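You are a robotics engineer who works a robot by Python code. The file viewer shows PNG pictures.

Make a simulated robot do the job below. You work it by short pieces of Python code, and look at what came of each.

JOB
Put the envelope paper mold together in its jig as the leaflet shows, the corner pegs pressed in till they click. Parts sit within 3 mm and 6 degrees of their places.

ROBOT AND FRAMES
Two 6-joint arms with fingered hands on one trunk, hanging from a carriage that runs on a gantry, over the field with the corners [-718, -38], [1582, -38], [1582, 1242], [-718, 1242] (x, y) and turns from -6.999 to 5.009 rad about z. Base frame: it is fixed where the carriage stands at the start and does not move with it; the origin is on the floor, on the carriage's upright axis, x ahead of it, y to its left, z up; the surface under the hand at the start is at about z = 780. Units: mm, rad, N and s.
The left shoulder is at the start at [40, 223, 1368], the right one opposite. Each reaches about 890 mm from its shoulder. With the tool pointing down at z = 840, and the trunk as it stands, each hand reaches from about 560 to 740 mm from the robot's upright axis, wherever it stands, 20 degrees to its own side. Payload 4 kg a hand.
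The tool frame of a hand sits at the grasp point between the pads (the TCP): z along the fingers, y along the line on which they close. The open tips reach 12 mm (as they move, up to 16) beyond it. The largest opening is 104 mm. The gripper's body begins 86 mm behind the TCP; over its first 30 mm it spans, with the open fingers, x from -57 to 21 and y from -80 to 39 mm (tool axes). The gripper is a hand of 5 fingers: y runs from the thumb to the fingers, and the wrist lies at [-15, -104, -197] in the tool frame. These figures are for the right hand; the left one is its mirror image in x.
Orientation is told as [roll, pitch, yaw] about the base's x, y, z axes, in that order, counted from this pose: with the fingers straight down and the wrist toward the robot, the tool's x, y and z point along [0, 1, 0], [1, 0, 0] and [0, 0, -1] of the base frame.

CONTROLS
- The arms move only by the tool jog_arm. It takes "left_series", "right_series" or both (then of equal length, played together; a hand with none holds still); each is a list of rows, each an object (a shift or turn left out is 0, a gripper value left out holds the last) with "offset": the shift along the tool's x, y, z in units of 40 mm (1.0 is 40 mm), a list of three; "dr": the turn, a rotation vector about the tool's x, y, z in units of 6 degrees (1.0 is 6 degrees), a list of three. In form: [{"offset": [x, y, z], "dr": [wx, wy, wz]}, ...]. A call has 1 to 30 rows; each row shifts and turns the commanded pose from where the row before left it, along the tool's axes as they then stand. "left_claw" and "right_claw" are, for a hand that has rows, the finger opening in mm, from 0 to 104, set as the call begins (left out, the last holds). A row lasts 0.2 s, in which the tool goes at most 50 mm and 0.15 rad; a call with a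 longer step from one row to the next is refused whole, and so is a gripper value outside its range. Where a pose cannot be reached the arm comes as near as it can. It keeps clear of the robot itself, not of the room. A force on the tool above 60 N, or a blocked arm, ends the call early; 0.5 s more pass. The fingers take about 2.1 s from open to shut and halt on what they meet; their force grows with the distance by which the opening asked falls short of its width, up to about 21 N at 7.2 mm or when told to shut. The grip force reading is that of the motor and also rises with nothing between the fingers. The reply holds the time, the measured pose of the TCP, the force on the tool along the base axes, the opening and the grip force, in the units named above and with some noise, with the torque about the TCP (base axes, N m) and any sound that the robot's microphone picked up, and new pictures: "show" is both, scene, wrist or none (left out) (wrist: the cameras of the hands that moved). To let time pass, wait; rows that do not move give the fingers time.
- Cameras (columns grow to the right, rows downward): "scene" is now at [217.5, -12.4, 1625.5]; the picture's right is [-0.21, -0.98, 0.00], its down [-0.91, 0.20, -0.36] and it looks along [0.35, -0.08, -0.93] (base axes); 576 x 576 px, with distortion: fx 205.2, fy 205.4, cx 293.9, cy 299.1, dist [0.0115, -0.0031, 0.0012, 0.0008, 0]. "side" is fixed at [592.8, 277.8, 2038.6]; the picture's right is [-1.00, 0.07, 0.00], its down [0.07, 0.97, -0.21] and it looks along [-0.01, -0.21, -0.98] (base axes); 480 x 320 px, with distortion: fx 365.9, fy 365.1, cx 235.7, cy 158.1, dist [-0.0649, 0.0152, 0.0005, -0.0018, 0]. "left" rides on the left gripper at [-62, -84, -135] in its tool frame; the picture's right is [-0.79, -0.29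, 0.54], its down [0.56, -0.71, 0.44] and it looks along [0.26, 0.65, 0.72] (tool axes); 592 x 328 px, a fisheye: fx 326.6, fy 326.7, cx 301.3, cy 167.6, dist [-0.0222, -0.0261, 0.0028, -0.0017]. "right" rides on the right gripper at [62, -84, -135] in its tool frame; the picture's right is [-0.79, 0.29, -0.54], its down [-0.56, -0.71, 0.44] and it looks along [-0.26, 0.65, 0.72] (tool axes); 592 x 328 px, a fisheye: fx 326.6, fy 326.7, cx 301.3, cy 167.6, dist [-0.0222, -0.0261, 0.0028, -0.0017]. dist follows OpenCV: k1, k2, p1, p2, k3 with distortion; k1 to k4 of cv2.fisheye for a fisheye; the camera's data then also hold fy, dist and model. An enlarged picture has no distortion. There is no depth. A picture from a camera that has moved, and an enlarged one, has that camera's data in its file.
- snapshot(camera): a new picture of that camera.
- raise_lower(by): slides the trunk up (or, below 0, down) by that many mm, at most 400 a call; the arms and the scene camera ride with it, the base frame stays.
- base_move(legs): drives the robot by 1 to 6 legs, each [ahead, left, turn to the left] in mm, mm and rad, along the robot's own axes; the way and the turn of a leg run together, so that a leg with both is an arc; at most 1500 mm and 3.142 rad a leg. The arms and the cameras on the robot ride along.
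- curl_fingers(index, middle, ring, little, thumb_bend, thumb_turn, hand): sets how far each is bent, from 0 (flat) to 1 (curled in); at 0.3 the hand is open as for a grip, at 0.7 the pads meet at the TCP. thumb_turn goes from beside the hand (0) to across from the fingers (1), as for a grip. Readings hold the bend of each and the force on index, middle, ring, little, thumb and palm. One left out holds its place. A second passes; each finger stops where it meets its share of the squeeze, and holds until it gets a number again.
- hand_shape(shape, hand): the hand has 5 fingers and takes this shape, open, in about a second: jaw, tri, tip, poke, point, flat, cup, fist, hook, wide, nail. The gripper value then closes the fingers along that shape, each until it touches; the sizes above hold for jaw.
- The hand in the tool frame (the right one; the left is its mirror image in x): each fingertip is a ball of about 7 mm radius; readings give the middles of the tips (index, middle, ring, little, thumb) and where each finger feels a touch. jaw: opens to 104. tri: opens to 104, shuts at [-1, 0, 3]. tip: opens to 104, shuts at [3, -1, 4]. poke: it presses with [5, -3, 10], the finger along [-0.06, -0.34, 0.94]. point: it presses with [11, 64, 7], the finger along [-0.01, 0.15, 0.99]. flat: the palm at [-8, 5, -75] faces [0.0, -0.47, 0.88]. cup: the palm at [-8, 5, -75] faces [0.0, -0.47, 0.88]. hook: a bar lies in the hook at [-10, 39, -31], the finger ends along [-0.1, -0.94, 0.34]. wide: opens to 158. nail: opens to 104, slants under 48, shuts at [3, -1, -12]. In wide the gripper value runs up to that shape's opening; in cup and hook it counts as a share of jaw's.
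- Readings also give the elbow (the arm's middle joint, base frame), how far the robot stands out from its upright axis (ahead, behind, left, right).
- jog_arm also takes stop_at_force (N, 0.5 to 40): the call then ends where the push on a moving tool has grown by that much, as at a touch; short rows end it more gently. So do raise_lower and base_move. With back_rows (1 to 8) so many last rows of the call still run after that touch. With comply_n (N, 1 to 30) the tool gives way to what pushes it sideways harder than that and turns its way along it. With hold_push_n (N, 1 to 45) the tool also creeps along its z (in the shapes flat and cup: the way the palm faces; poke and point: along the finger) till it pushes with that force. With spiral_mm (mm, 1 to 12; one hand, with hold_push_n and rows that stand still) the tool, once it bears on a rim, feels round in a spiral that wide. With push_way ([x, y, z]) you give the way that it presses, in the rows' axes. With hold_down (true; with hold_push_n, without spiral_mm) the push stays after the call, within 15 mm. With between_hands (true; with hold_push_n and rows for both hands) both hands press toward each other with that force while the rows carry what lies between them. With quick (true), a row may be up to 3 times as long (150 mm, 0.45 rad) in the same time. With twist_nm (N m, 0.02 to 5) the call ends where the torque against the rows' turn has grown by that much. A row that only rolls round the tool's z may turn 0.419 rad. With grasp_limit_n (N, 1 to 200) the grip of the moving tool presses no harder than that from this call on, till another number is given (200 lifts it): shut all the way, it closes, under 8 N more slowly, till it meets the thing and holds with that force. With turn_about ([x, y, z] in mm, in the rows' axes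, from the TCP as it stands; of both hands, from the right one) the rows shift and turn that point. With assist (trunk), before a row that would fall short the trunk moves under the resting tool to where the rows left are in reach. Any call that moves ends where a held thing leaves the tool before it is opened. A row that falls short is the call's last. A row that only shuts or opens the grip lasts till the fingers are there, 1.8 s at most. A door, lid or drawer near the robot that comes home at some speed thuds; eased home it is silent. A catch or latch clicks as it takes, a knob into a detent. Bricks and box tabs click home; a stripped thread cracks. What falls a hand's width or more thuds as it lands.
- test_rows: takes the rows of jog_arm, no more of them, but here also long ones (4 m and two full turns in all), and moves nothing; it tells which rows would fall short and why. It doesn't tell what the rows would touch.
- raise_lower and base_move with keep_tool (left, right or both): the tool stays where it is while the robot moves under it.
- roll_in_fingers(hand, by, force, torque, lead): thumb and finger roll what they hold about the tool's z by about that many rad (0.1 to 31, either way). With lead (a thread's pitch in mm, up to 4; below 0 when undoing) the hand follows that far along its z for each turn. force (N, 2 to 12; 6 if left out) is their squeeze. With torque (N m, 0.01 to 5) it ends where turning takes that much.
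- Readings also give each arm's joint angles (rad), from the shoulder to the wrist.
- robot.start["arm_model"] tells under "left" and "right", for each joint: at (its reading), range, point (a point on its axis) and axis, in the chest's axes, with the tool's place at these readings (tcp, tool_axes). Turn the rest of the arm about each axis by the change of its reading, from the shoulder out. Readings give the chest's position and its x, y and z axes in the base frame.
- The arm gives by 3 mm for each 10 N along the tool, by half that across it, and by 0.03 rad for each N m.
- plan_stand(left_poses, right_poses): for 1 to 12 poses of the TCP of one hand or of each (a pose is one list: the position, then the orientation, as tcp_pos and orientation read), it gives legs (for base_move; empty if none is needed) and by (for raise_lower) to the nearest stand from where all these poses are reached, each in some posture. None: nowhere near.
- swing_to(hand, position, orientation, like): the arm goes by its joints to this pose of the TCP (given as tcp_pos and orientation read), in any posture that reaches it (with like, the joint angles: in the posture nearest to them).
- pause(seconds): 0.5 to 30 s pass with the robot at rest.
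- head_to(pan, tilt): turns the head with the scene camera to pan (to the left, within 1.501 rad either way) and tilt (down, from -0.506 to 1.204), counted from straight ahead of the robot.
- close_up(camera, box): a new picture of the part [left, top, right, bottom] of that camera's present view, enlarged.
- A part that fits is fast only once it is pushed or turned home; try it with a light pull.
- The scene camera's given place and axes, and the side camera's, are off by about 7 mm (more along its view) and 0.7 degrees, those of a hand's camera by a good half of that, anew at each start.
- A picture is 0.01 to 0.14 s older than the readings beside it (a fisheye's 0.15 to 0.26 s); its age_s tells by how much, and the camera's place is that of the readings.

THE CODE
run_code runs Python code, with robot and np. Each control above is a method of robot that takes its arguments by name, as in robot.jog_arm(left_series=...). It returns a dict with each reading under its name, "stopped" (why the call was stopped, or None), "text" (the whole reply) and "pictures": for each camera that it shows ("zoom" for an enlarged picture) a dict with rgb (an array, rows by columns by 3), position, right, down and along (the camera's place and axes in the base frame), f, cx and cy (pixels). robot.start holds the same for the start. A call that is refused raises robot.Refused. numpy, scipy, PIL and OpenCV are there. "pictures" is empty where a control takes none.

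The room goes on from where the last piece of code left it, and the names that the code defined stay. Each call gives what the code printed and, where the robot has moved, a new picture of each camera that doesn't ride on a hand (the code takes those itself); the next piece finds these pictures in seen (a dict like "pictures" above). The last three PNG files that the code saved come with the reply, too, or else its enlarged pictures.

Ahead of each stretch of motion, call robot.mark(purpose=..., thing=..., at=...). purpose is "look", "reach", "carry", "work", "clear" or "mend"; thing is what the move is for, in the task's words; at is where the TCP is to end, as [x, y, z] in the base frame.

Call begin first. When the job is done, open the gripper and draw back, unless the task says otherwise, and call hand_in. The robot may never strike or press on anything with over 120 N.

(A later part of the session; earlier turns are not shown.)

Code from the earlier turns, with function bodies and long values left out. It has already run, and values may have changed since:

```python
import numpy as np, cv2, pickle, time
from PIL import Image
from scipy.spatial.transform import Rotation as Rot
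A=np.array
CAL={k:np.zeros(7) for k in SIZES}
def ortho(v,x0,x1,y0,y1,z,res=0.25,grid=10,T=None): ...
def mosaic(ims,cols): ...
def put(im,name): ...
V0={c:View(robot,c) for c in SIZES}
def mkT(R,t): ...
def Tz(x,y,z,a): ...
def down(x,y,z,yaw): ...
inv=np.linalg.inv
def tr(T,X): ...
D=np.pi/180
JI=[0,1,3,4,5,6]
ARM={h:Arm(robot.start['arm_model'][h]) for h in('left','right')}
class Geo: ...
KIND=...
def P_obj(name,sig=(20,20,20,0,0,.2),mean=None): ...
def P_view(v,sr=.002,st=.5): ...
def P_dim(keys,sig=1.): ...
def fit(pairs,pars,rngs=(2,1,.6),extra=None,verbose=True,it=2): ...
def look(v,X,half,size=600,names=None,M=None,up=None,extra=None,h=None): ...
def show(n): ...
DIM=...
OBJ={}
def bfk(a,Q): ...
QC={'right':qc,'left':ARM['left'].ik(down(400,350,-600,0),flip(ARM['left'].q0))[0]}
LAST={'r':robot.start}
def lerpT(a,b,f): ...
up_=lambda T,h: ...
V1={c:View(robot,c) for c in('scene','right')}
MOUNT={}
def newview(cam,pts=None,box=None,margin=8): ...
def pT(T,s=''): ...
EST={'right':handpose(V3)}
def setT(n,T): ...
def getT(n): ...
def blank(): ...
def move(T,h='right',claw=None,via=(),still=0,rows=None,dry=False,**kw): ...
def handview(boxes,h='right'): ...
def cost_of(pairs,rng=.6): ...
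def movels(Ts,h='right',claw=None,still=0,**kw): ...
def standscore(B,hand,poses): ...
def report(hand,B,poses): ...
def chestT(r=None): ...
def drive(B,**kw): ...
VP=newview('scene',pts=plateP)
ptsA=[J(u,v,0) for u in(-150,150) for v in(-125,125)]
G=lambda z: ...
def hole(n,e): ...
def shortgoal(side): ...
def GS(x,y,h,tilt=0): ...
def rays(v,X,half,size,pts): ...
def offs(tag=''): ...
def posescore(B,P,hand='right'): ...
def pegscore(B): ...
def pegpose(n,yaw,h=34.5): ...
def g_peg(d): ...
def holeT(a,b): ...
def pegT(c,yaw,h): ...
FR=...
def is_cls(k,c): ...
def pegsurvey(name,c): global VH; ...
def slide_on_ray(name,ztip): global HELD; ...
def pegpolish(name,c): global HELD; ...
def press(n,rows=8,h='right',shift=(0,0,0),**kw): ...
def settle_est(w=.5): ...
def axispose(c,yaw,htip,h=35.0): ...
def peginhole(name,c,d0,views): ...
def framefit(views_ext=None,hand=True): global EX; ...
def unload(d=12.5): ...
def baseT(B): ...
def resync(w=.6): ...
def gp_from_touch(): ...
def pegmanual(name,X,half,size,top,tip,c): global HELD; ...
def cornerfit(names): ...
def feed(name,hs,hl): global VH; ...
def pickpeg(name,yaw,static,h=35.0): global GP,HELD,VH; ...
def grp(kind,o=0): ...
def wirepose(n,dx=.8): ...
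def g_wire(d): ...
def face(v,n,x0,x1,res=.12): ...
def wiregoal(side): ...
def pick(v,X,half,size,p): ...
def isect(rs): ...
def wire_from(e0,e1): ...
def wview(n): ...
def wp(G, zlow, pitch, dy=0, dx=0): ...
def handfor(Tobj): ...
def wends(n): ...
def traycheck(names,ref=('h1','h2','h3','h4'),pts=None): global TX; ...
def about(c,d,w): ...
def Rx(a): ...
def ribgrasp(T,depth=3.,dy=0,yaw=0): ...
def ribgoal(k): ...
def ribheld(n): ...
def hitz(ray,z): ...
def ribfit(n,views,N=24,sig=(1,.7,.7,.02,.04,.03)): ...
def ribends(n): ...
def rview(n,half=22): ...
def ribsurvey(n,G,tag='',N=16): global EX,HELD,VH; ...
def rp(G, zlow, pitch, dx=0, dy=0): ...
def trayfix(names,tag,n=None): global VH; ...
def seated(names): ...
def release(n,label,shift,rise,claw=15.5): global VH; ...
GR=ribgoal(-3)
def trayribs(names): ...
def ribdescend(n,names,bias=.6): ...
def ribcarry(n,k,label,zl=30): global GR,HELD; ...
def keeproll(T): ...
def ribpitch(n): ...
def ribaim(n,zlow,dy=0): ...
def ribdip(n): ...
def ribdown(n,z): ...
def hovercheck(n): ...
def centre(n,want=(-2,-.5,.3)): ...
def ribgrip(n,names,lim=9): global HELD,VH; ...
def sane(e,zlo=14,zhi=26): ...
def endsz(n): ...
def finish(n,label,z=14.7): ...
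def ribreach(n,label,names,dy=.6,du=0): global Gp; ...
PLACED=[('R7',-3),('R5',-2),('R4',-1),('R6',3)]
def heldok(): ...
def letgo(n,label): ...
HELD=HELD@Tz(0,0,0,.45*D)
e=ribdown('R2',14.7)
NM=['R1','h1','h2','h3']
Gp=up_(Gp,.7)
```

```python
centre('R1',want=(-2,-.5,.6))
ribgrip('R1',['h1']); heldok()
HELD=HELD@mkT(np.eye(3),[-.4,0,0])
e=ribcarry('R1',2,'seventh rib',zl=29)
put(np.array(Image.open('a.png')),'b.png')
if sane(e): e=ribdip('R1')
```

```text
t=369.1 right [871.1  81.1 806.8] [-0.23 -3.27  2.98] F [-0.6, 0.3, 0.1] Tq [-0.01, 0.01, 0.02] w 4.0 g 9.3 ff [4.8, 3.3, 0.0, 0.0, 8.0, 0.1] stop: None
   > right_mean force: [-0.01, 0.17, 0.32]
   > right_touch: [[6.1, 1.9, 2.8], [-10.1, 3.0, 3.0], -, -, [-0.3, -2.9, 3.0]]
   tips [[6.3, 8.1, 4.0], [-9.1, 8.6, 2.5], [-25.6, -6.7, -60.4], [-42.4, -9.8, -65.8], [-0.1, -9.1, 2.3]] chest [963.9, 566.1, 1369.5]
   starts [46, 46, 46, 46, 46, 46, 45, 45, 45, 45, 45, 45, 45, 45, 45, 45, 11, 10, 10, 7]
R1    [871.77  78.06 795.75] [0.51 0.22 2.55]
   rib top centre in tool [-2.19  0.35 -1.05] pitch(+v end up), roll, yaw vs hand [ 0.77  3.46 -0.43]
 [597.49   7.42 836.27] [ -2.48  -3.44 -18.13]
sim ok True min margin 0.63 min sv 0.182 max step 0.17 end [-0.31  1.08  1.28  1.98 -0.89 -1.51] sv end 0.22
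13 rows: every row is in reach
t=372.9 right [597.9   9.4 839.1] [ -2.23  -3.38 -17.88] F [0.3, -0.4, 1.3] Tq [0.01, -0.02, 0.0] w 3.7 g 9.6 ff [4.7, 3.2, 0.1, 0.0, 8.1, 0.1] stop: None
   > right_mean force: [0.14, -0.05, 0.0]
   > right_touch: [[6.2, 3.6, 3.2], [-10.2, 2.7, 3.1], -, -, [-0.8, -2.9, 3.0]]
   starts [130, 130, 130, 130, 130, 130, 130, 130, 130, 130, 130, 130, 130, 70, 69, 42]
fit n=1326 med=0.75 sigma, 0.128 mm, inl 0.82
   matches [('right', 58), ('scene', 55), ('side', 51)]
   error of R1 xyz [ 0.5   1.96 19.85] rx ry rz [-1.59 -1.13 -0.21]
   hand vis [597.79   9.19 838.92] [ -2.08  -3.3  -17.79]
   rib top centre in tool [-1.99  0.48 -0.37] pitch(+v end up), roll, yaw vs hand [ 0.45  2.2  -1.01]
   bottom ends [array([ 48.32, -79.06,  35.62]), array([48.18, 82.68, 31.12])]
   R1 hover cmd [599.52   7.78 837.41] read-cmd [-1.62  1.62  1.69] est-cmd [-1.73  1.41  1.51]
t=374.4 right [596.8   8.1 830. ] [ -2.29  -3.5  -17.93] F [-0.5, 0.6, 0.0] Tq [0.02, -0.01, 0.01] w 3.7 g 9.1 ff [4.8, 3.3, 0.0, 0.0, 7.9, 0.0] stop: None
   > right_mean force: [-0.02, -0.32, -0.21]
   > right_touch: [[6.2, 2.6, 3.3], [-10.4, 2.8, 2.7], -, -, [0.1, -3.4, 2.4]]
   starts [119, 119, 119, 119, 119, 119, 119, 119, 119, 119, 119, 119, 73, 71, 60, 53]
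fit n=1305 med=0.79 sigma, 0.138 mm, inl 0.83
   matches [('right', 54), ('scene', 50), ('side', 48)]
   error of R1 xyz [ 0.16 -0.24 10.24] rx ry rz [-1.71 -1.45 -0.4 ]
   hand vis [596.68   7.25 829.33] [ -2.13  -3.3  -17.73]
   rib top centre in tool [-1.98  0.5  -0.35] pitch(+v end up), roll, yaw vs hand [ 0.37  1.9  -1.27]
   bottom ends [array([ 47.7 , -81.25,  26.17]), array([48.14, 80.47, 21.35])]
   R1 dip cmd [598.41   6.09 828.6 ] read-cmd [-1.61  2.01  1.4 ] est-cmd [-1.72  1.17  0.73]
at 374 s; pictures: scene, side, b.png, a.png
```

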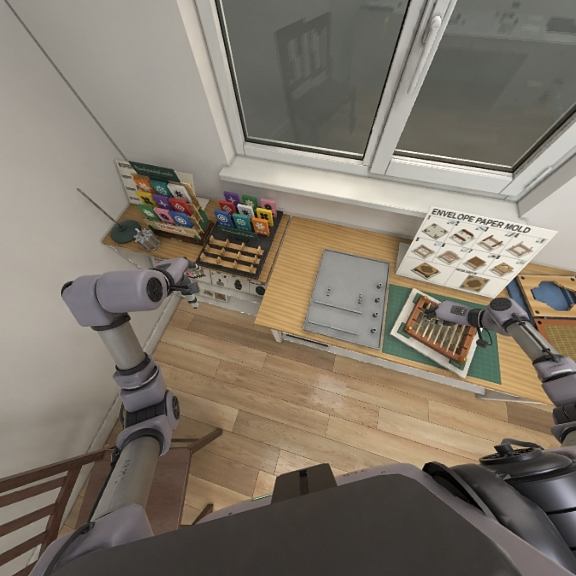

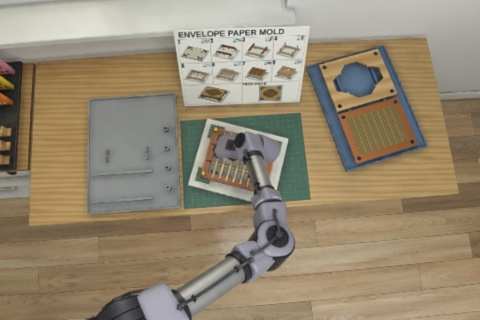

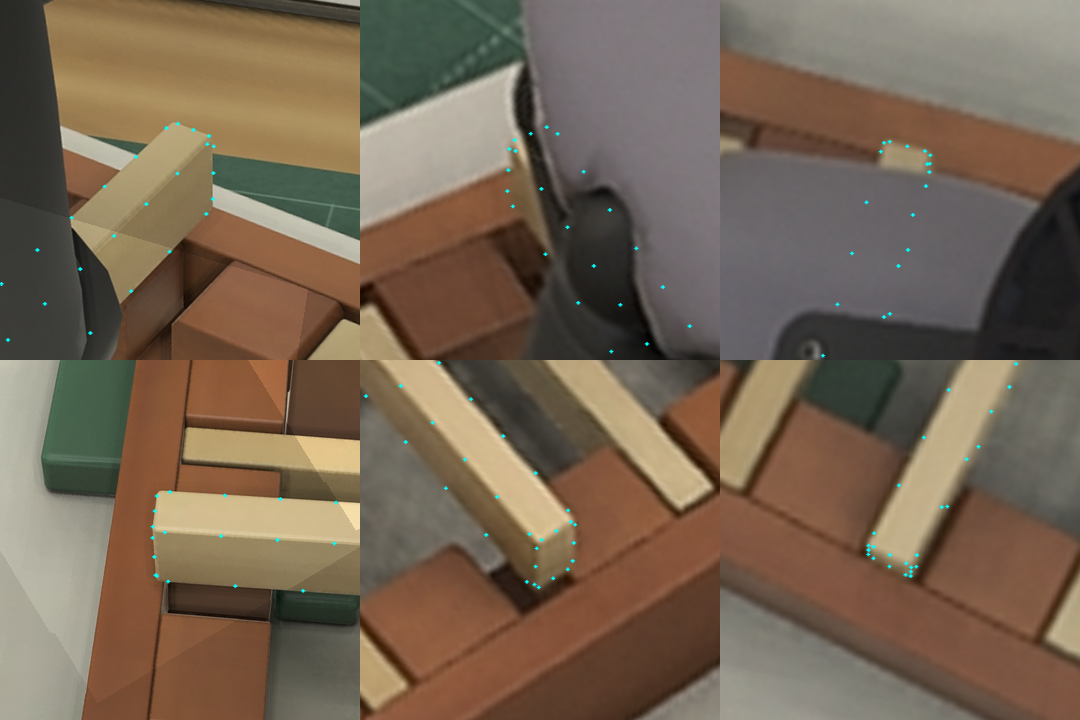

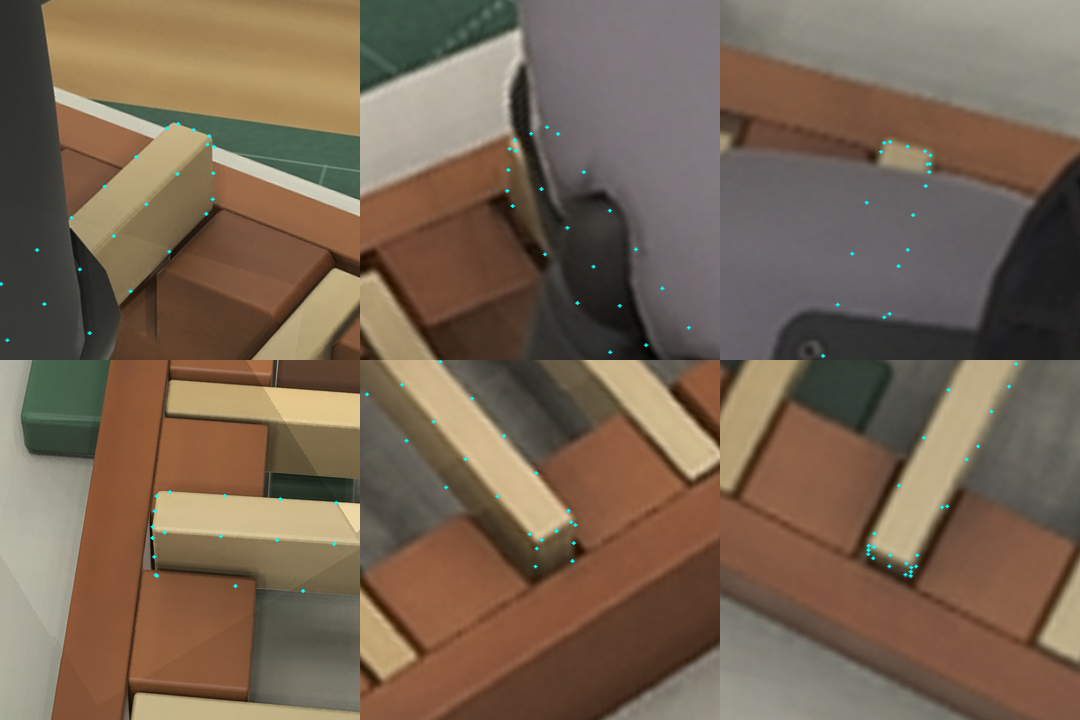

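```python
Rr=mkT(Rot.from_rotvec([0,-1.2*D,0]).as_matrix(),[0,0,0])
a=rp(GR,20.3,-1.3,.15,.3)@Rr@inv(HELD); b=rp(GR,17.7,-.8,.15,.3)@Rr@inv(HELD); pT(b)
r=move(b,via=[a],blend=.8,vmax=3,v0=2,v1=2,acc=3,wmax=.012,still=3)
e=ribsurvey('R1',GR,'down'); put(np.array(Image.open('a.png')),'b.png')
if max(endsz('R1'))<21.8 and abs(LAST['r']['right_mean force'][2])<3: release('R1','seventh rib',-.6,max(2.5,828.4-EST['right'][2,3]),13.5)
```

```text
[596.82   7.6  824.44] [ -1.22  -3.08 -17.37]
t=375.7 right [597.9   7.9 824.5] [ -1.89  -3.15 -17.42] F [-1.0, -0.3, 0.1] Tq [-0.02, 0.01, 0.0] w 3.8 g 8.9 ff [4.7, 3.4, 0.0, 0.1, 7.8, 0.1] stop: None
   > right_mean force: [0.33, -0.25, 0.0]
   > right_touch: [[6.4, 2.5, 2.4], [-10.0, 3.0, 2.8], -, -, [-0.1, -2.9, 3.5]]
   starts [107, 107, 107, 107, 107, 107, 107, 107, 107, 107, 107, 107, 93, 69, 64, 59]
fit n=1322 med=0.80 sigma, 0.130 mm, inl 0.82
   matches [('right', 51), ('scene', 44), ('side', 47)]
   error of R1 xyz [ 0.46 -0.45  5.6 ] rx ry rz [-1.69 -2.   -0.21]
   hand vis [596.76   7.03 824.76] [ -1.78  -3.16 -17.3 ]
   rib top centre in tool [-2.    0.53 -0.29] pitch(+v end up), roll, yaw vs hand [ 0.02  1.21 -1.54]
   bottom ends [array([ 48.26, -81.46,  21.5 ]), array([48.18, 80.27, 16.74])]
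   R1 down cmd [598.54   6.43 823.71] read-cmd [-0.64  1.47  0.79] est-cmd [-1.78  0.6   1.05]
t=377.0 right [596.7   6.7 827.2] [ -1.89  -3.15 -17.42] F [1.7, -1.0, -0.1] Tq [0.0, 0.01, 0.02] w 12.2 g 0.0 ff [0.0, 0.1, 0.0, 0.1, 0.9, 0.0] stop: None
   > right_mean force: [0.37, -0.28, 0.31]
   > right_touch: [-, -, -, -, [2.9, -20.3, 5.0]]
   tips [[7.1, 13.1, 3.4], [-10.3, 12.5, 2.4], [-27.0, -6.0, -62.9], [-42.2, -10.1, -66.9], [-0.1, -11.5, 2.2]]
   starts [42, 42, 42, 41, 41, 41, 41, 41, 41, 41]
   error of R1 xyz [ 0.32 -0.61  0.09] rx ry rz [-0.05  0.9  -0.14]
   bottom ends [array([ 48.25, -81.66,  13.68]), array([47.9 , 80.14, 13.53])]
at 377 s; pictures: scene, side, b.png, a.png
```

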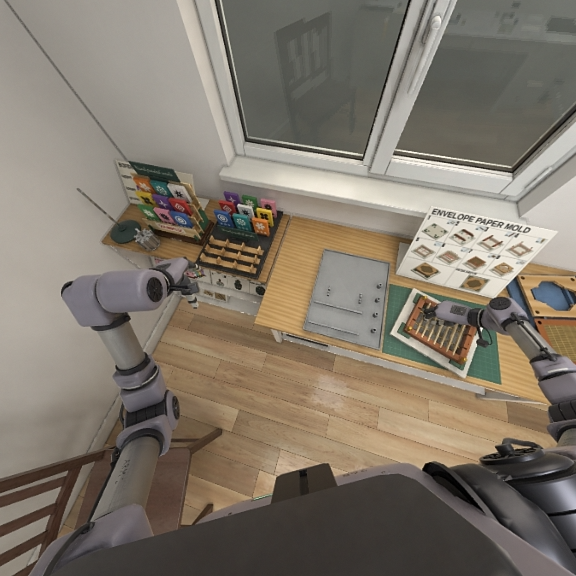

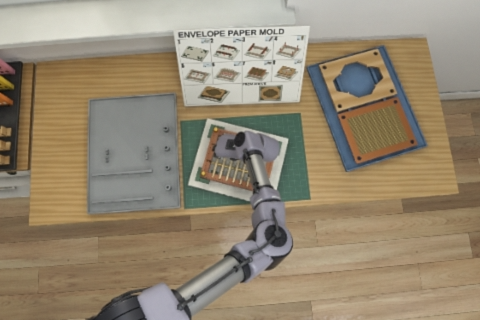

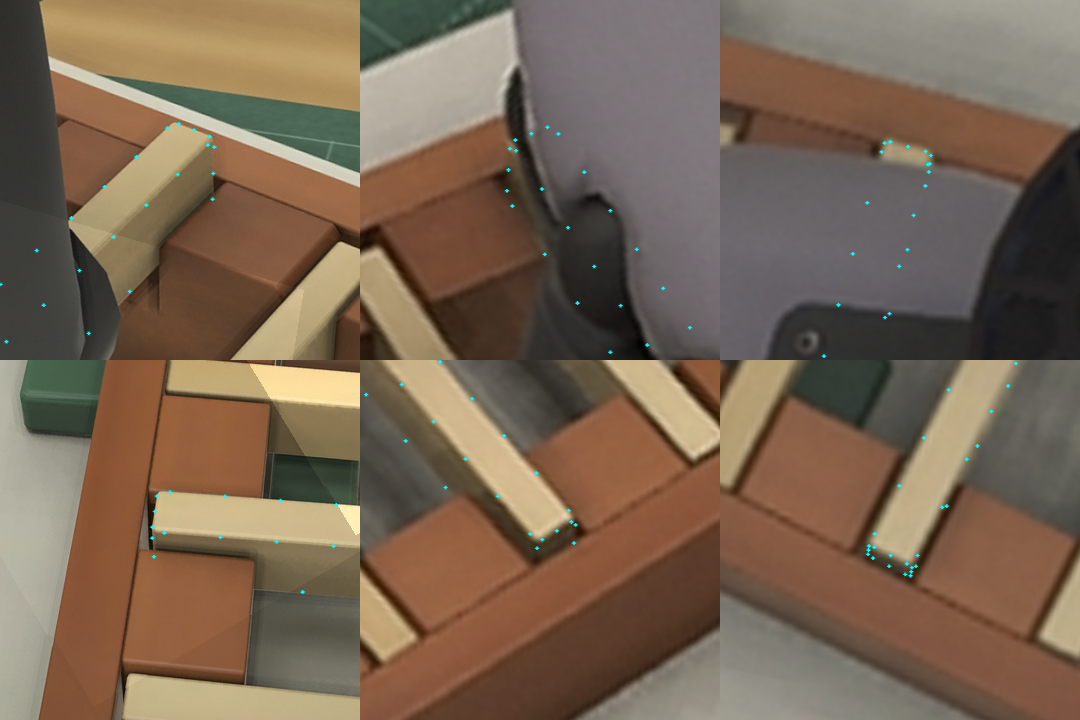

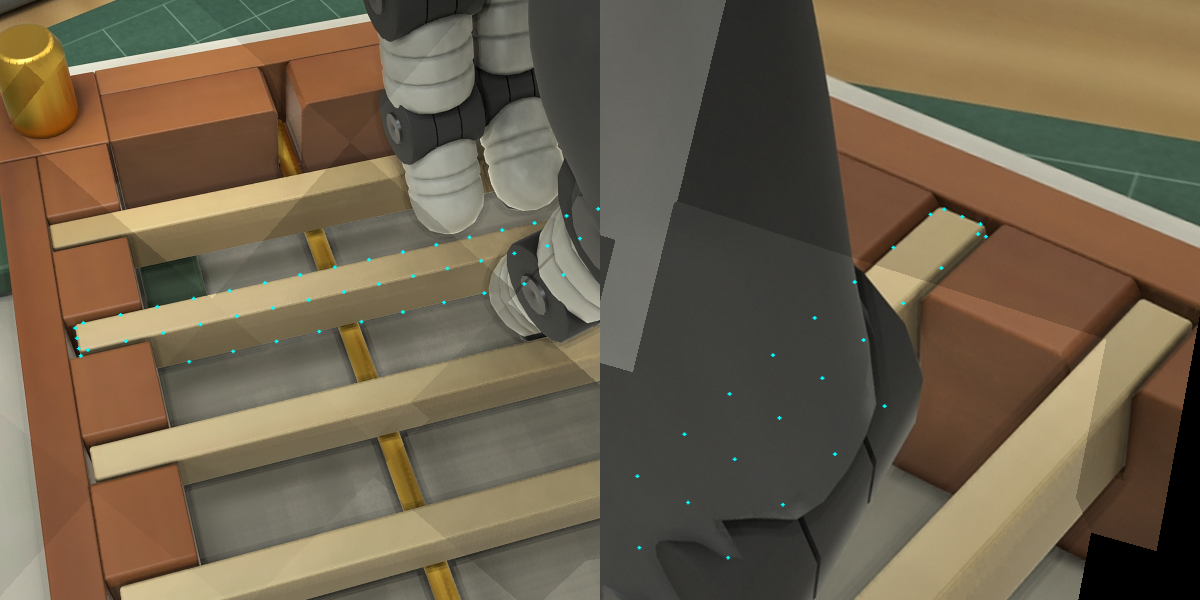

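```python
PLACED.append(('R1',2))
blueP=A([[-130,-440,790],[300,-440,790],[-130,110,790],[300,110,790]])
VS=newview('side',pts=np.r_[blueP,ptsA]); fit([(VS,k) for k in FR],P_view(VS,.0003,.3),rngs=(2,1),verbose=False)
put(ortho(VS,-130,300,-440,110,800,res=.45,grid=50),'a.png')
im=look(VS,[520,-270,910],230,1300,h=800,up=[0,-1,1]); 
VL=newview('scene',box=[390,200,565,305]); put(look(VL,[520,-270,910],240,1400,h=900),'b.png')
```

```text
at 377 s; pictures: a.png, b.png
```

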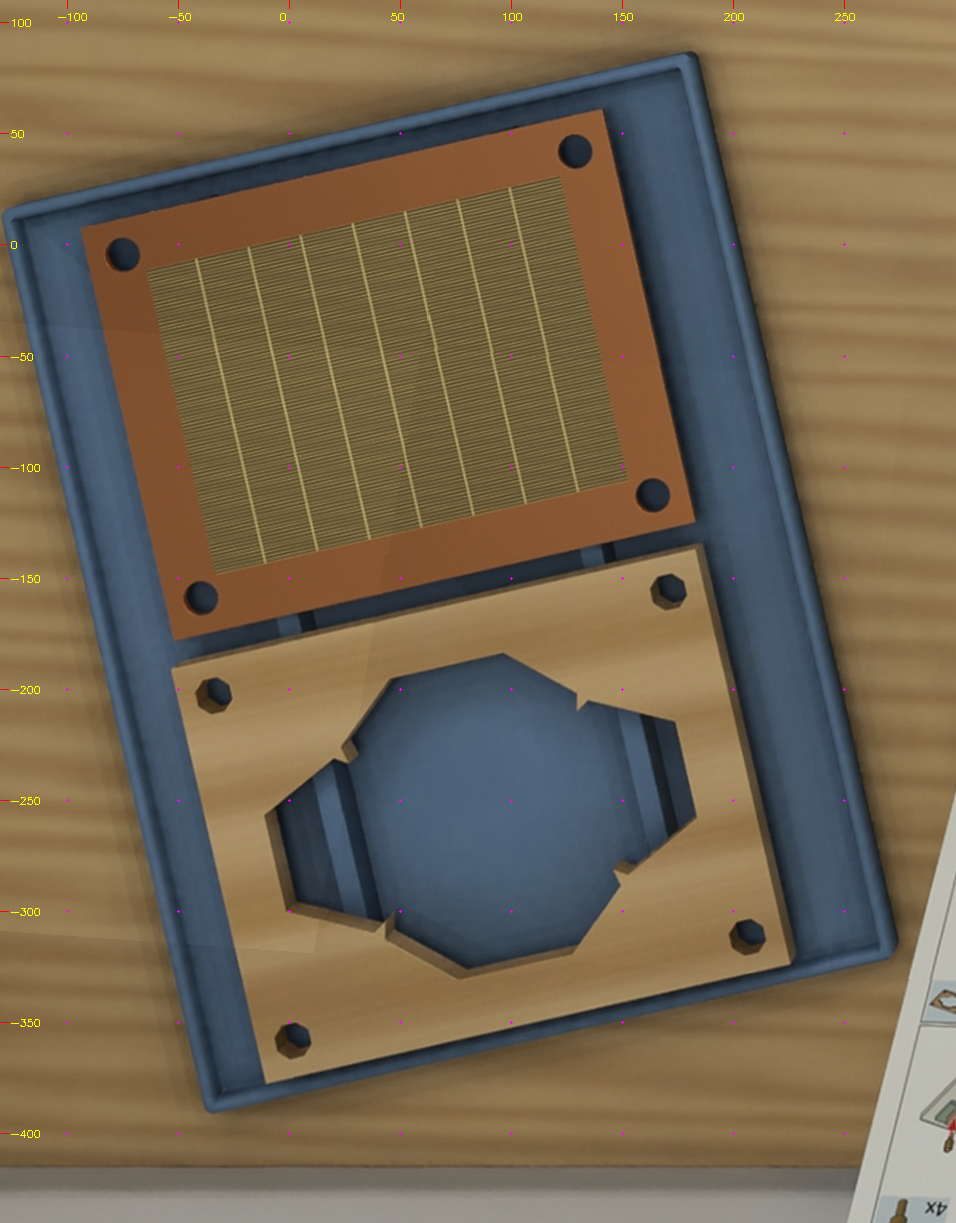

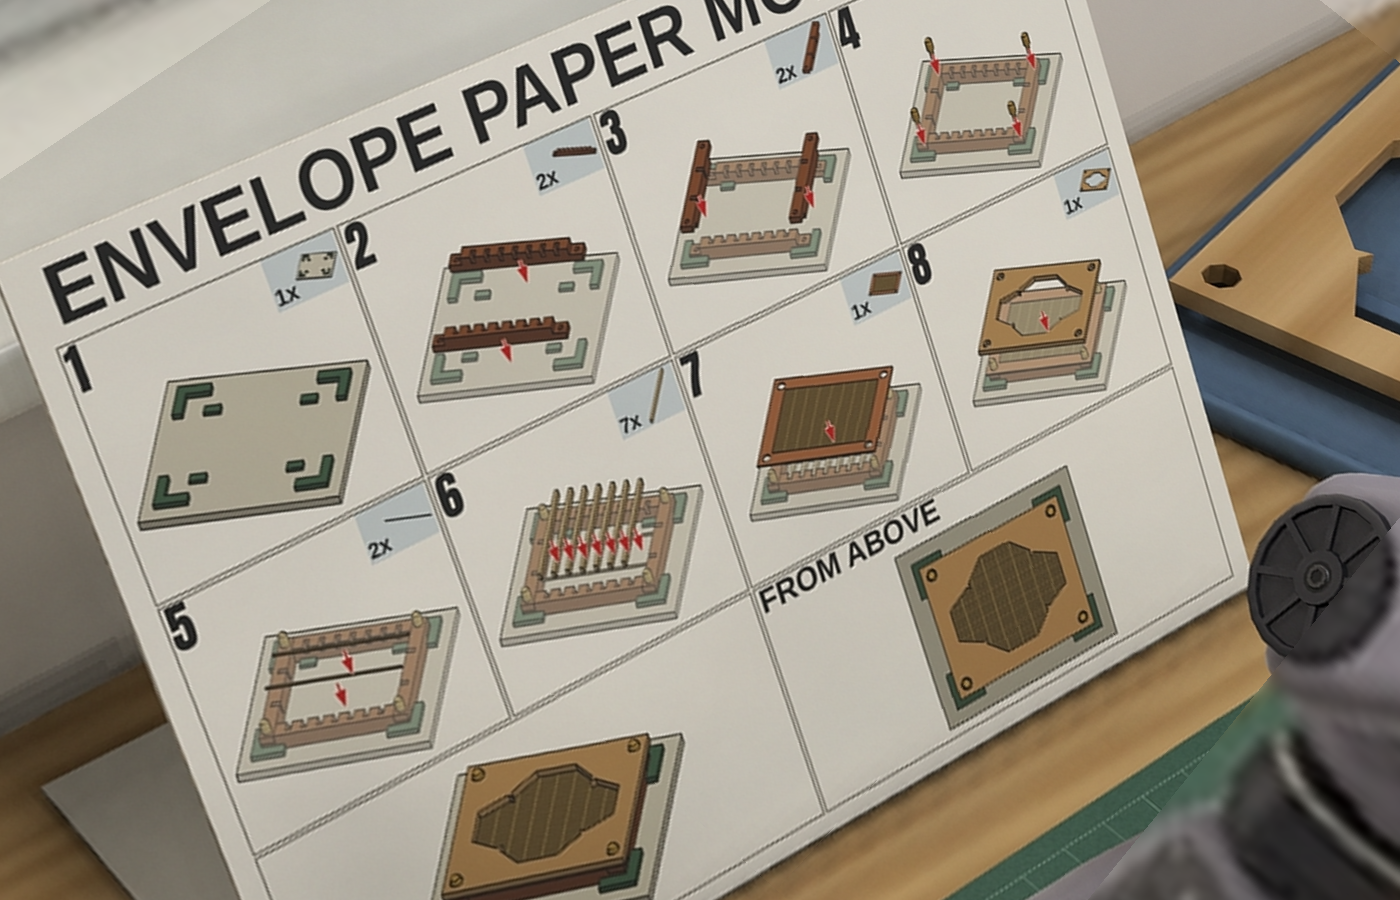

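```python
print(QC, ARM['left'].lim.round(2), ARM['right'].lim.round(2)); print(MOUNT.keys(), CAL)
qL=A(LAST['r']['left_joint angles'])[JI]; qR=A(LAST['r']['right_joint angles'])[JI]; print(qL,qR)
def iktry(hand,T,seeds):
    a=ARM[hand]; out=[]
    for s in seeds:
        q=A(s,float); T0=a.fk(q)
        for f in np.linspace(.1,1,10): q,ok=a.ik(lerpT(T0,T,f),q,it=15)
        _,t,P,Ax=bfk(a,q[None]); Jm=np.concatenate([np.cross(Ax,t[:,None]-P)/300,Ax],2); sv=np.linalg.svd(Jm,compute_uv=False)[0,-1]
        out.append((q,ok,sv,a.margin(q)))
    return out
for H in(1310,1370,1430,1490):
    for d in(480,540,600,660,720):
        s=''
        for hand,sg,seeds in(('right',-1,[QC['right']]),('left',1,[QC['left'],qL])):
            T=down(d,sg*132,802-H,-sg*5.7*D*-1*-1)
            for q,ok,sv,mg in iktry(hand,T,seeds): s+=' | %s %s sv %.2f mg %.2f'%(q.round(2) if ok else '---',hand[0],sv,mg)
        print(H,d,s)
blank()
```

```text
{'right': array([-0.234,  0.234,  1.67 ,  0.209, -0.788,  0.032]), 'left': array([-0.234,  0.233,  1.67 ,  0.209, -0.788,  0.033])} [[-1.15  2.97]
 [-0.4   2.57]
 [ 0.03  2.51]
 [-2.86  2.86]
 [-2.01  2.01]
 [-3.    3.  ]] [[-1.15  2.97]
 [-0.4   2.57]
 [ 0.03  2.51]
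 [-2.86  2.86]
 [-2.01  2.01]
 [-3.    3.  ]]
dict_keys(['left', 'right']) {'scene': array([ 0.017, -0.013,  0.005,  1.408,  4.029, -6.54 , -0.001]), 'side': array([-0.001,  0.01 ,  0.006, -0.955,  0.698, -6.33 , -0.   ]), 'left': array([ 0.   , -0.002,  0.003, -0.339,  0.006,  3.616,  0.002]), 'right': array([ 0.002, -0.007, -0.006,  0.1  , -1.465, -2.425,  0.001])}
[ 0.461  0.314  2.044 -2.822  1.838 -2.995] [-0.253  1.044  1.229  1.925 -0.939 -1.522]
1310 480  | [-0.   -0.4   1.71 -0.3  -1.07 -0.18] r sv 0.42 mg 0.00 | [-0.   -0.4   1.71 -0.3  -1.07 -0.18] l sv 0.42 mg 0.00 | --- l sv 0.42 mg 0.00
1310 540  | [ 0.17 -0.33  1.51 -0.27 -1.04 -0.09] r sv 0.42 mg 0.07 | [ 0.17 -0.33  1.51 -0.27 -1.04 -0.09] l sv 0.42 mg 0.07 | --- l sv 0.42 mg 0.00
1310 600  | [ 0.36 -0.28  1.26 -0.25 -0.99 -0.02] r sv 0.40 mg 0.12 | [ 0.36 -0.28  1.26 -0.25 -0.99 -0.02] l sv 0.40 mg 0.12 | --- l sv 0.39 mg 0.00
1310 660  | [ 0.57 -0.23  0.93 -0.23 -0.87  0.05] r sv 0.31 mg 0.17 | [ 0.57 -0.23  0.93 -0.23 -0.87  0.05] l sv 0.31 mg 0.17 | --- l sv 0.31 mg 0.00
1310 720  | --- r sv 0.01 mg 0.08 | --- l sv 0.02 mg 0.16 | --- l sv 0.02 mg 0.00
1370 480  | [-0.   -0.34  1.53 -0.27 -0.88 -0.11] r sv 0.38 mg 0.06 | [-0.   -0.34  1.53 -0.27 -0.88 -0.11] l sv 0.38 mg 0.06 | --- l sv 0.39 mg 0.00
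1370 540  | [ 0.18 -0.29  1.31 -0.26 -0.86 -0.04] r sv 0.36 mg 0.11 | [ 0.18 -0.29  1.31 -0.26 -0.86 -0.04] l sv 0.36 mg 0.11 | --- l sv 0.37 mg 0.00
1370 600  | [ 0.38 -0.24  1.04 -0.25 -0.78  0.04] r sv 0.32 mg 0.16 | [ 0.38 -0.24  1.04 -0.25 -0.78  0.04] l sv 0.32 mg 0.16 | --- l sv 0.32 mg 0.00
1370 660  | [ 0.64 -0.21  0.6  -0.26 -0.61  0.13] r sv 0.18 mg 0.19 | [ 0.64 -0.21  0.6  -0.26 -0.61  0.13] l sv 0.18 mg 0.19 | --- l sv 0.19 mg 0.00
1370 720  | --- r sv 0.16 mg 0.22 | --- l sv 0.01 mg 0.10 | --- l sv 0.03 mg 0.00
1430 480  | [ 0.03 -0.28  1.29 -0.27 -0.69 -0.03] r sv 0.30 mg 0.12 | [ 0.03 -0.28  1.29 -0.27 -0.69 -0.03] l sv 0.30 mg 0.12 | --- l sv 0.32 mg 0.00
1430 540  | [ 0.22 -0.25  1.05 -0.28 -0.64  0.04] r sv 0.27 mg 0.16 | [ 0.22 -0.25  1.05 -0.28 -0.64  0.04] l sv 0.27 mg 0.16 | --- l sv 0.29 mg 0.00
1430 600  | [ 0.46 -0.21  0.69 -0.3  -0.52  0.14] r sv 0.19 mg 0.19 | [ 0.46 -0.21  0.69 -0.3  -0.52  0.14] l sv 0.19 mg 0.19 | --- l sv 0.20 mg 0.00
1430 660  | --- r sv 0.18 mg 0.21 | --- l sv 0.15 mg 0.21 | --- l sv 0.08 mg 0.00
1430 720  | --- r sv 0.04 mg 0.00 | --- l sv 0.02 mg 0.07 | --- l sv 0.14 mg 0.00
1490 480  | [ 0.11 -0.24  0.97 -0.33 -0.46  0.1 ] r sv 0.19 mg 0.17 | [ 0.11 -0.24  0.97 -0.33 -0.46  0.1 ] l sv 0.19 mg 0.17 | --- l sv 0.22 mg 0.00
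1490 540  | [ 0.35 -0.21  0.63 -0.4  -0.35  0.24] r sv 0.12 mg 0.20 | [ 0.35 -0.21  0.63 -0.4  -0.35  0.24] l sv 0.12 mg 0.20 | --- l sv 0.16 mg 0.00
1490 600  | --- r sv 0.00 mg 0.05 | --- l sv 0.01 mg 0.00 | --- l sv 0.07 mg 0.00
1490 660  | --- r sv 0.04 mg 0.00 | --- l sv 0.04 mg 0.00 | --- l sv 0.02 mg 0.00
1490 720  | --- r sv 0.15 mg 0.24 | --- l sv 0.04 mg 0.00 | --- l sv 0.13 mg 0.00
at 377 s; pictures: z.png
```

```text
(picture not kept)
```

```python
print({k:(len(v.tiles),v.t0.round()) for k,v in V0.items()},{k:(len(v.tiles),v.t0.round()) for k,v in V1.items()},type(VP), getattr(VP,'t0',None))
ims=[]
for v in(V0['scene'],V1['scene'],VP):
    try: ims.append(look(v,[70,-160,795],270,650))
    except Exception as e: print(e)
put(mosaic(ims,2),'a.png')
```

```text
{'scene': (18, array([ 218.,  -12., 1626.])), 'side': (30, array([ 593.,  278., 2039.])), 'left': (20, array([ 436.,  156., 1247.])), 'right': (25, array([ 395., -137., 1222.]))} {'scene': (10, array([ 828.,  307., 1626.])), 'right': (12, array([ 887.,   96., 1222.])), 'left': (0, array([1103.,  298., 1247.]))} <class 'View'> [1032.1  357.  1625.5]
at 377 s; pictures: a.png
```

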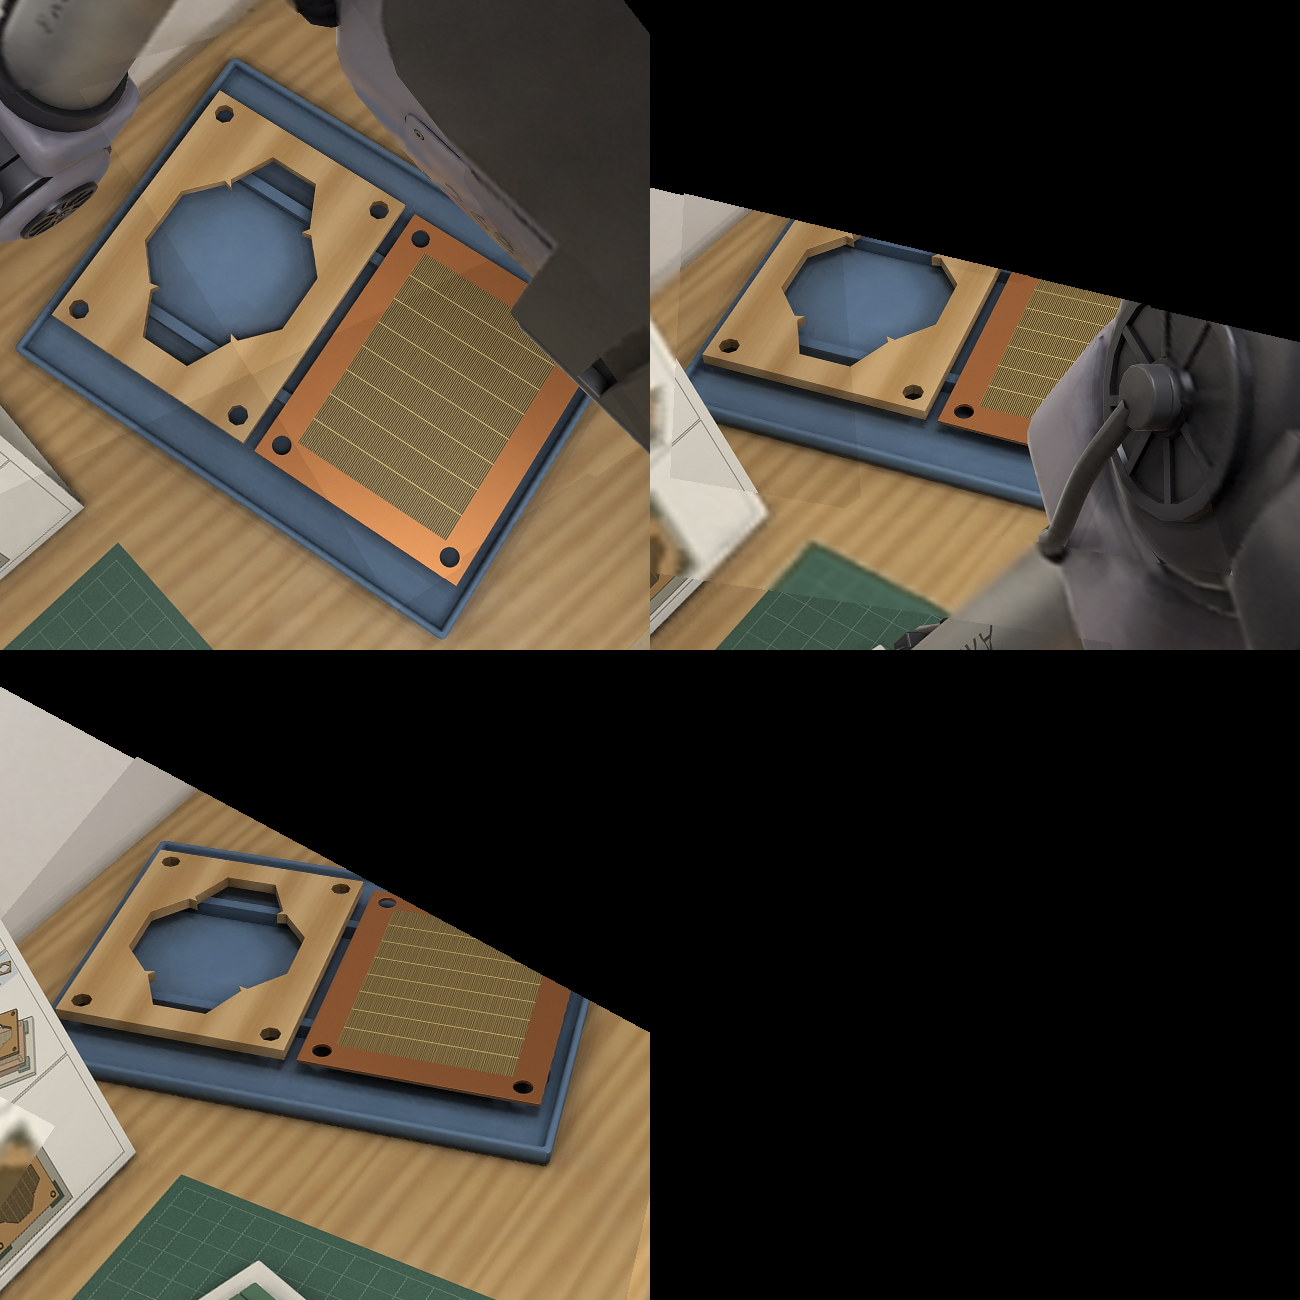

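```python
DIM.update(cU=120.,cV=95.,cT=2.,cR=7.8,cmU=95.,cmV=70.,cHu=104.,cHv=79.,dU=120.,dV=95.,dT=10.,dR=8.,tU=155.,tV=205.,tr_=3.,tH=14.)
def plate_edges(g,U,V,T,wb=.6):
    g.B(-U,U,-V,V,0,T)
    g.poly([[-U,-V,T],[U,-V,T],[U,V,T],[-U,V,T]],[30,26,30,26])
    g.poly([[-U,-V,0],[U,-V,0],[U,V,0],[-U,V,0]],[20,18,20,18],w=wb)
def g_screen(d):
    g=Geo(); T=d['cT']; plate_edges(g,d['cU'],d['cV'],T,.3)
    for e in(-1,1):
        for f in(-1,1): g.circ([e*d['cHu'],f*d['cHv'],T],d['cR'],20)
    return g.done()
def g_deckle(d):
    g=Geo(); T=d['dT']; plate_edges(g,d['dU'],d['dV'],T)
    for e in(-1,1):
        for f in(-1,1):
            g.line([e*d['dU'],f*d['dV'],0],[e*d['dU'],f*d['dV'],T],2)
            R=d['dR']/np.cos(np.pi/8); a=np.arange(8)*np.pi/4+d.get('dA',np.pi/8)
            g.poly(np.c_[e*d['cHu']+R*np.cos(a),f*d['cHv']+R*np.sin(a),np.full(8,T)],[2]*8)
    return g.done()
KIND['screen']=(g_screen,'orange'); KIND['deckle']=(g_deckle,None)
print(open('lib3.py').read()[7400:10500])
OBJ['SC']=('screen',A([44.5,-58.5,798,0,0,12.6*D])); OBJ['DK']=('deckle',A([91,-252,798,0,0,12.6*D]))
print(type(OBJ['L1']))
TB=Tz(66,-156,0,12.6*D)
put(mosaic([ortho(v,-170,170,-220,220,z,res=.65,grid=50,T=TB) for v,z in((VS,800),(V0['scene'],800),(VP,800))],3),'a.png')
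```

```text
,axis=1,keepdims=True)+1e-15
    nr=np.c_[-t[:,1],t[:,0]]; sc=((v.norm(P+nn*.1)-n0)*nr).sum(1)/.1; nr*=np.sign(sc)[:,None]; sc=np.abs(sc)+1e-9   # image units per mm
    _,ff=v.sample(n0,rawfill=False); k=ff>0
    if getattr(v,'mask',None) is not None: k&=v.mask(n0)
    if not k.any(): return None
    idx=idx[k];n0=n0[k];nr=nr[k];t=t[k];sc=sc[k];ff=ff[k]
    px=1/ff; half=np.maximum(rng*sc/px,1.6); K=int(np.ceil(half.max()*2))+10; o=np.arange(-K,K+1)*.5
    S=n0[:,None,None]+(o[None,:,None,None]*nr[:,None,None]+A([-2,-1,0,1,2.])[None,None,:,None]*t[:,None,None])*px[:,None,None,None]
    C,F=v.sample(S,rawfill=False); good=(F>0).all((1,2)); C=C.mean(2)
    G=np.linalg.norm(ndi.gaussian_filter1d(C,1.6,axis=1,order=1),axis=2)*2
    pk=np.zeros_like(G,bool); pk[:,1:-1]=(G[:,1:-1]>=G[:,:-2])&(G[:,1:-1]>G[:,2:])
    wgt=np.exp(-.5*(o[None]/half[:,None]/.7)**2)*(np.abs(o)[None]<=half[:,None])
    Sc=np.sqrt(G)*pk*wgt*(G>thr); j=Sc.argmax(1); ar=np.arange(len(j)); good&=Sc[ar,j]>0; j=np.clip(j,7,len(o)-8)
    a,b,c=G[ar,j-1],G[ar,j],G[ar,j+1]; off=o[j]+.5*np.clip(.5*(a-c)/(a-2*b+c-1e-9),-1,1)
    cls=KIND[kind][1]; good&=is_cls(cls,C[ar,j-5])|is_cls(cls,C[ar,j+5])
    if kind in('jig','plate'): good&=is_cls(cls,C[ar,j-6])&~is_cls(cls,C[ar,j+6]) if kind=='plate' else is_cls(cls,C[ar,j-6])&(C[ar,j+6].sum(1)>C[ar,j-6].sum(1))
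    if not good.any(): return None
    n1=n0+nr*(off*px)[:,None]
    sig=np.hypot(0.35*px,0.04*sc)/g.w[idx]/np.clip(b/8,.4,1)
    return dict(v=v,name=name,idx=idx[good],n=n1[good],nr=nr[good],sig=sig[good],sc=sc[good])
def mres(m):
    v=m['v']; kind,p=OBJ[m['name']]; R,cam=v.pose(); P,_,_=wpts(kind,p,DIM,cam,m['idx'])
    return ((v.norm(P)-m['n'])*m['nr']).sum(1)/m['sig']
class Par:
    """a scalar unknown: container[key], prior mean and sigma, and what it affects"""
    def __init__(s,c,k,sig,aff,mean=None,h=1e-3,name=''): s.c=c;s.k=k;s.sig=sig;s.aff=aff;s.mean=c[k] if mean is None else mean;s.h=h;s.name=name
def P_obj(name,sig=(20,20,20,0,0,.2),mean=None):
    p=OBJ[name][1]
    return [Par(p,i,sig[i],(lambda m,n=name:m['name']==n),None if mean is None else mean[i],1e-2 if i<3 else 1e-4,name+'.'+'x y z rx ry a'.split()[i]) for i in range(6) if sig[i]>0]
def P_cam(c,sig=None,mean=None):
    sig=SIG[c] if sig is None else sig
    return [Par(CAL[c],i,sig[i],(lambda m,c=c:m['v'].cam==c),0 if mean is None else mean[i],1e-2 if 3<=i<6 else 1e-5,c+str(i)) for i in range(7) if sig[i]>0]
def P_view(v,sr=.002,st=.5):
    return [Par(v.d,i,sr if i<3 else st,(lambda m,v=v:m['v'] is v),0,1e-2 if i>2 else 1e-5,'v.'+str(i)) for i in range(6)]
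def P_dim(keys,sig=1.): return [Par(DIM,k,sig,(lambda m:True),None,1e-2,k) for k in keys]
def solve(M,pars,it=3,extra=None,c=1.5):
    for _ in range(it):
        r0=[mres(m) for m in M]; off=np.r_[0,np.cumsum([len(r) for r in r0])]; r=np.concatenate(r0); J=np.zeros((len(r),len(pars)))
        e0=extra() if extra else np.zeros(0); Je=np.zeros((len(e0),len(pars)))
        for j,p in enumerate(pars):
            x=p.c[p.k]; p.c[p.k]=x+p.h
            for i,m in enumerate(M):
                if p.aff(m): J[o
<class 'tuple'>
at 377 s; pictures: a.png
```

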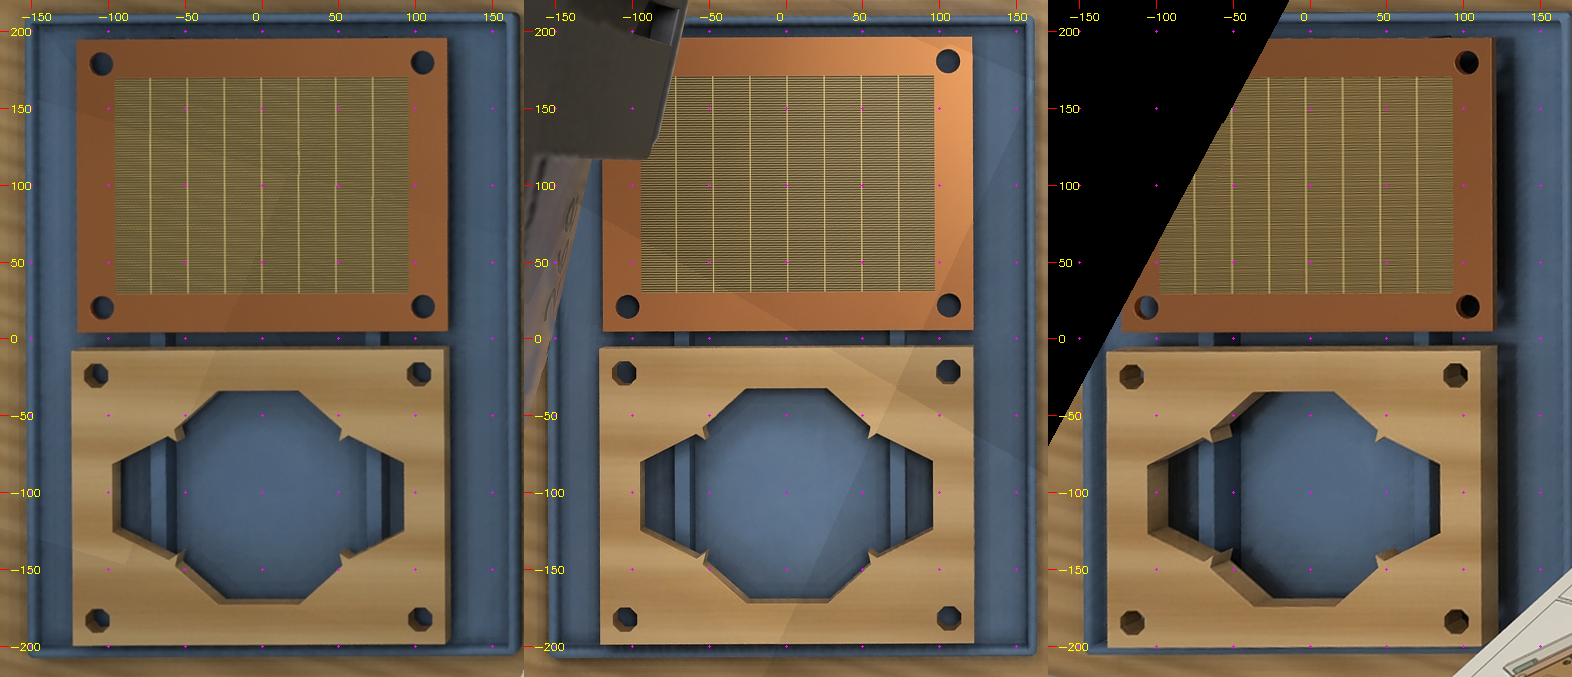

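```python
setT('SC',TB@Tz(1.2,100.5,800,0)); setT('DK',TB@Tz(1.2,-100.5,800,0)); DIM.update(dU=120.5,dV=95.5)
views=[VS,V0['scene'],VP]
for v in views: v.objs=['SC','DK']
pairs=[(v,n) for v in views for n in('SC','DK')]
pars=P_obj('SC',(5,5,5,0,0,.02))+P_obj('DK',(5,5,5,0,0,.02))+P_view(V0['scene'],.002,1.5)+P_view(VP,.001,1.)
M=fit(pairs,pars,rngs=(3,2,1.5))
pars+=P_dim(['cU','cV','cT','cR','dU','dV','dT','dR','cHu','cHv'],1.)
M=fit(pairs,pars,rngs=(1.5,1,.7,.5))
show('SC'); show('DK'); print({k:round(float(DIM[k]),2) for k in['cU','cV','cT','cR','dU','dV','dT','dR','cHu','cHv']}); print([(m['name'],len(m['idx'])) for m in M],V0['scene'].d.round(4),VP.d.round(4))
c1=tr(getT('SC'),[115,-100,2]); 
put(mosaic([look(v,c1,45,500,['SC','DK']) for v in views]+[look(v,tr(getT('SC'),[-115,-100,2]),45,500,['SC','DK']) for v in views],3),'a.png')
```

```text
fit n=1226 med=0.89 sigma, 0.197 mm, inl 0.82
fit n=1223 med=0.29 sigma, 0.061 mm, inl 0.97
SC    [ 45.17 -58.03 799.47] [ 0.    0.   12.83]
DK    [  89.7  -253.36  799.24] [ 0.    0.   12.85]
{'cU': 120.23, 'cV': 95.17, 'cT': 2.32, 'cR': 7.65, 'dU': 120.21, 'dV': 95.12, 'dT': 9.62, 'dR': 7.73, 'cHu': 104.18, 'cHv': 79.14}
[('SC', 230), ('DK', 220), ('SC', 172), ('DK', 217), ('SC', 165), ('DK', 219)] [-0.001 -0.     0.     0.577 -0.537  0.445] [ 0.    -0.001 -0.    -0.038  0.156 -0.331]
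at 377 s; pictures: a.png
```

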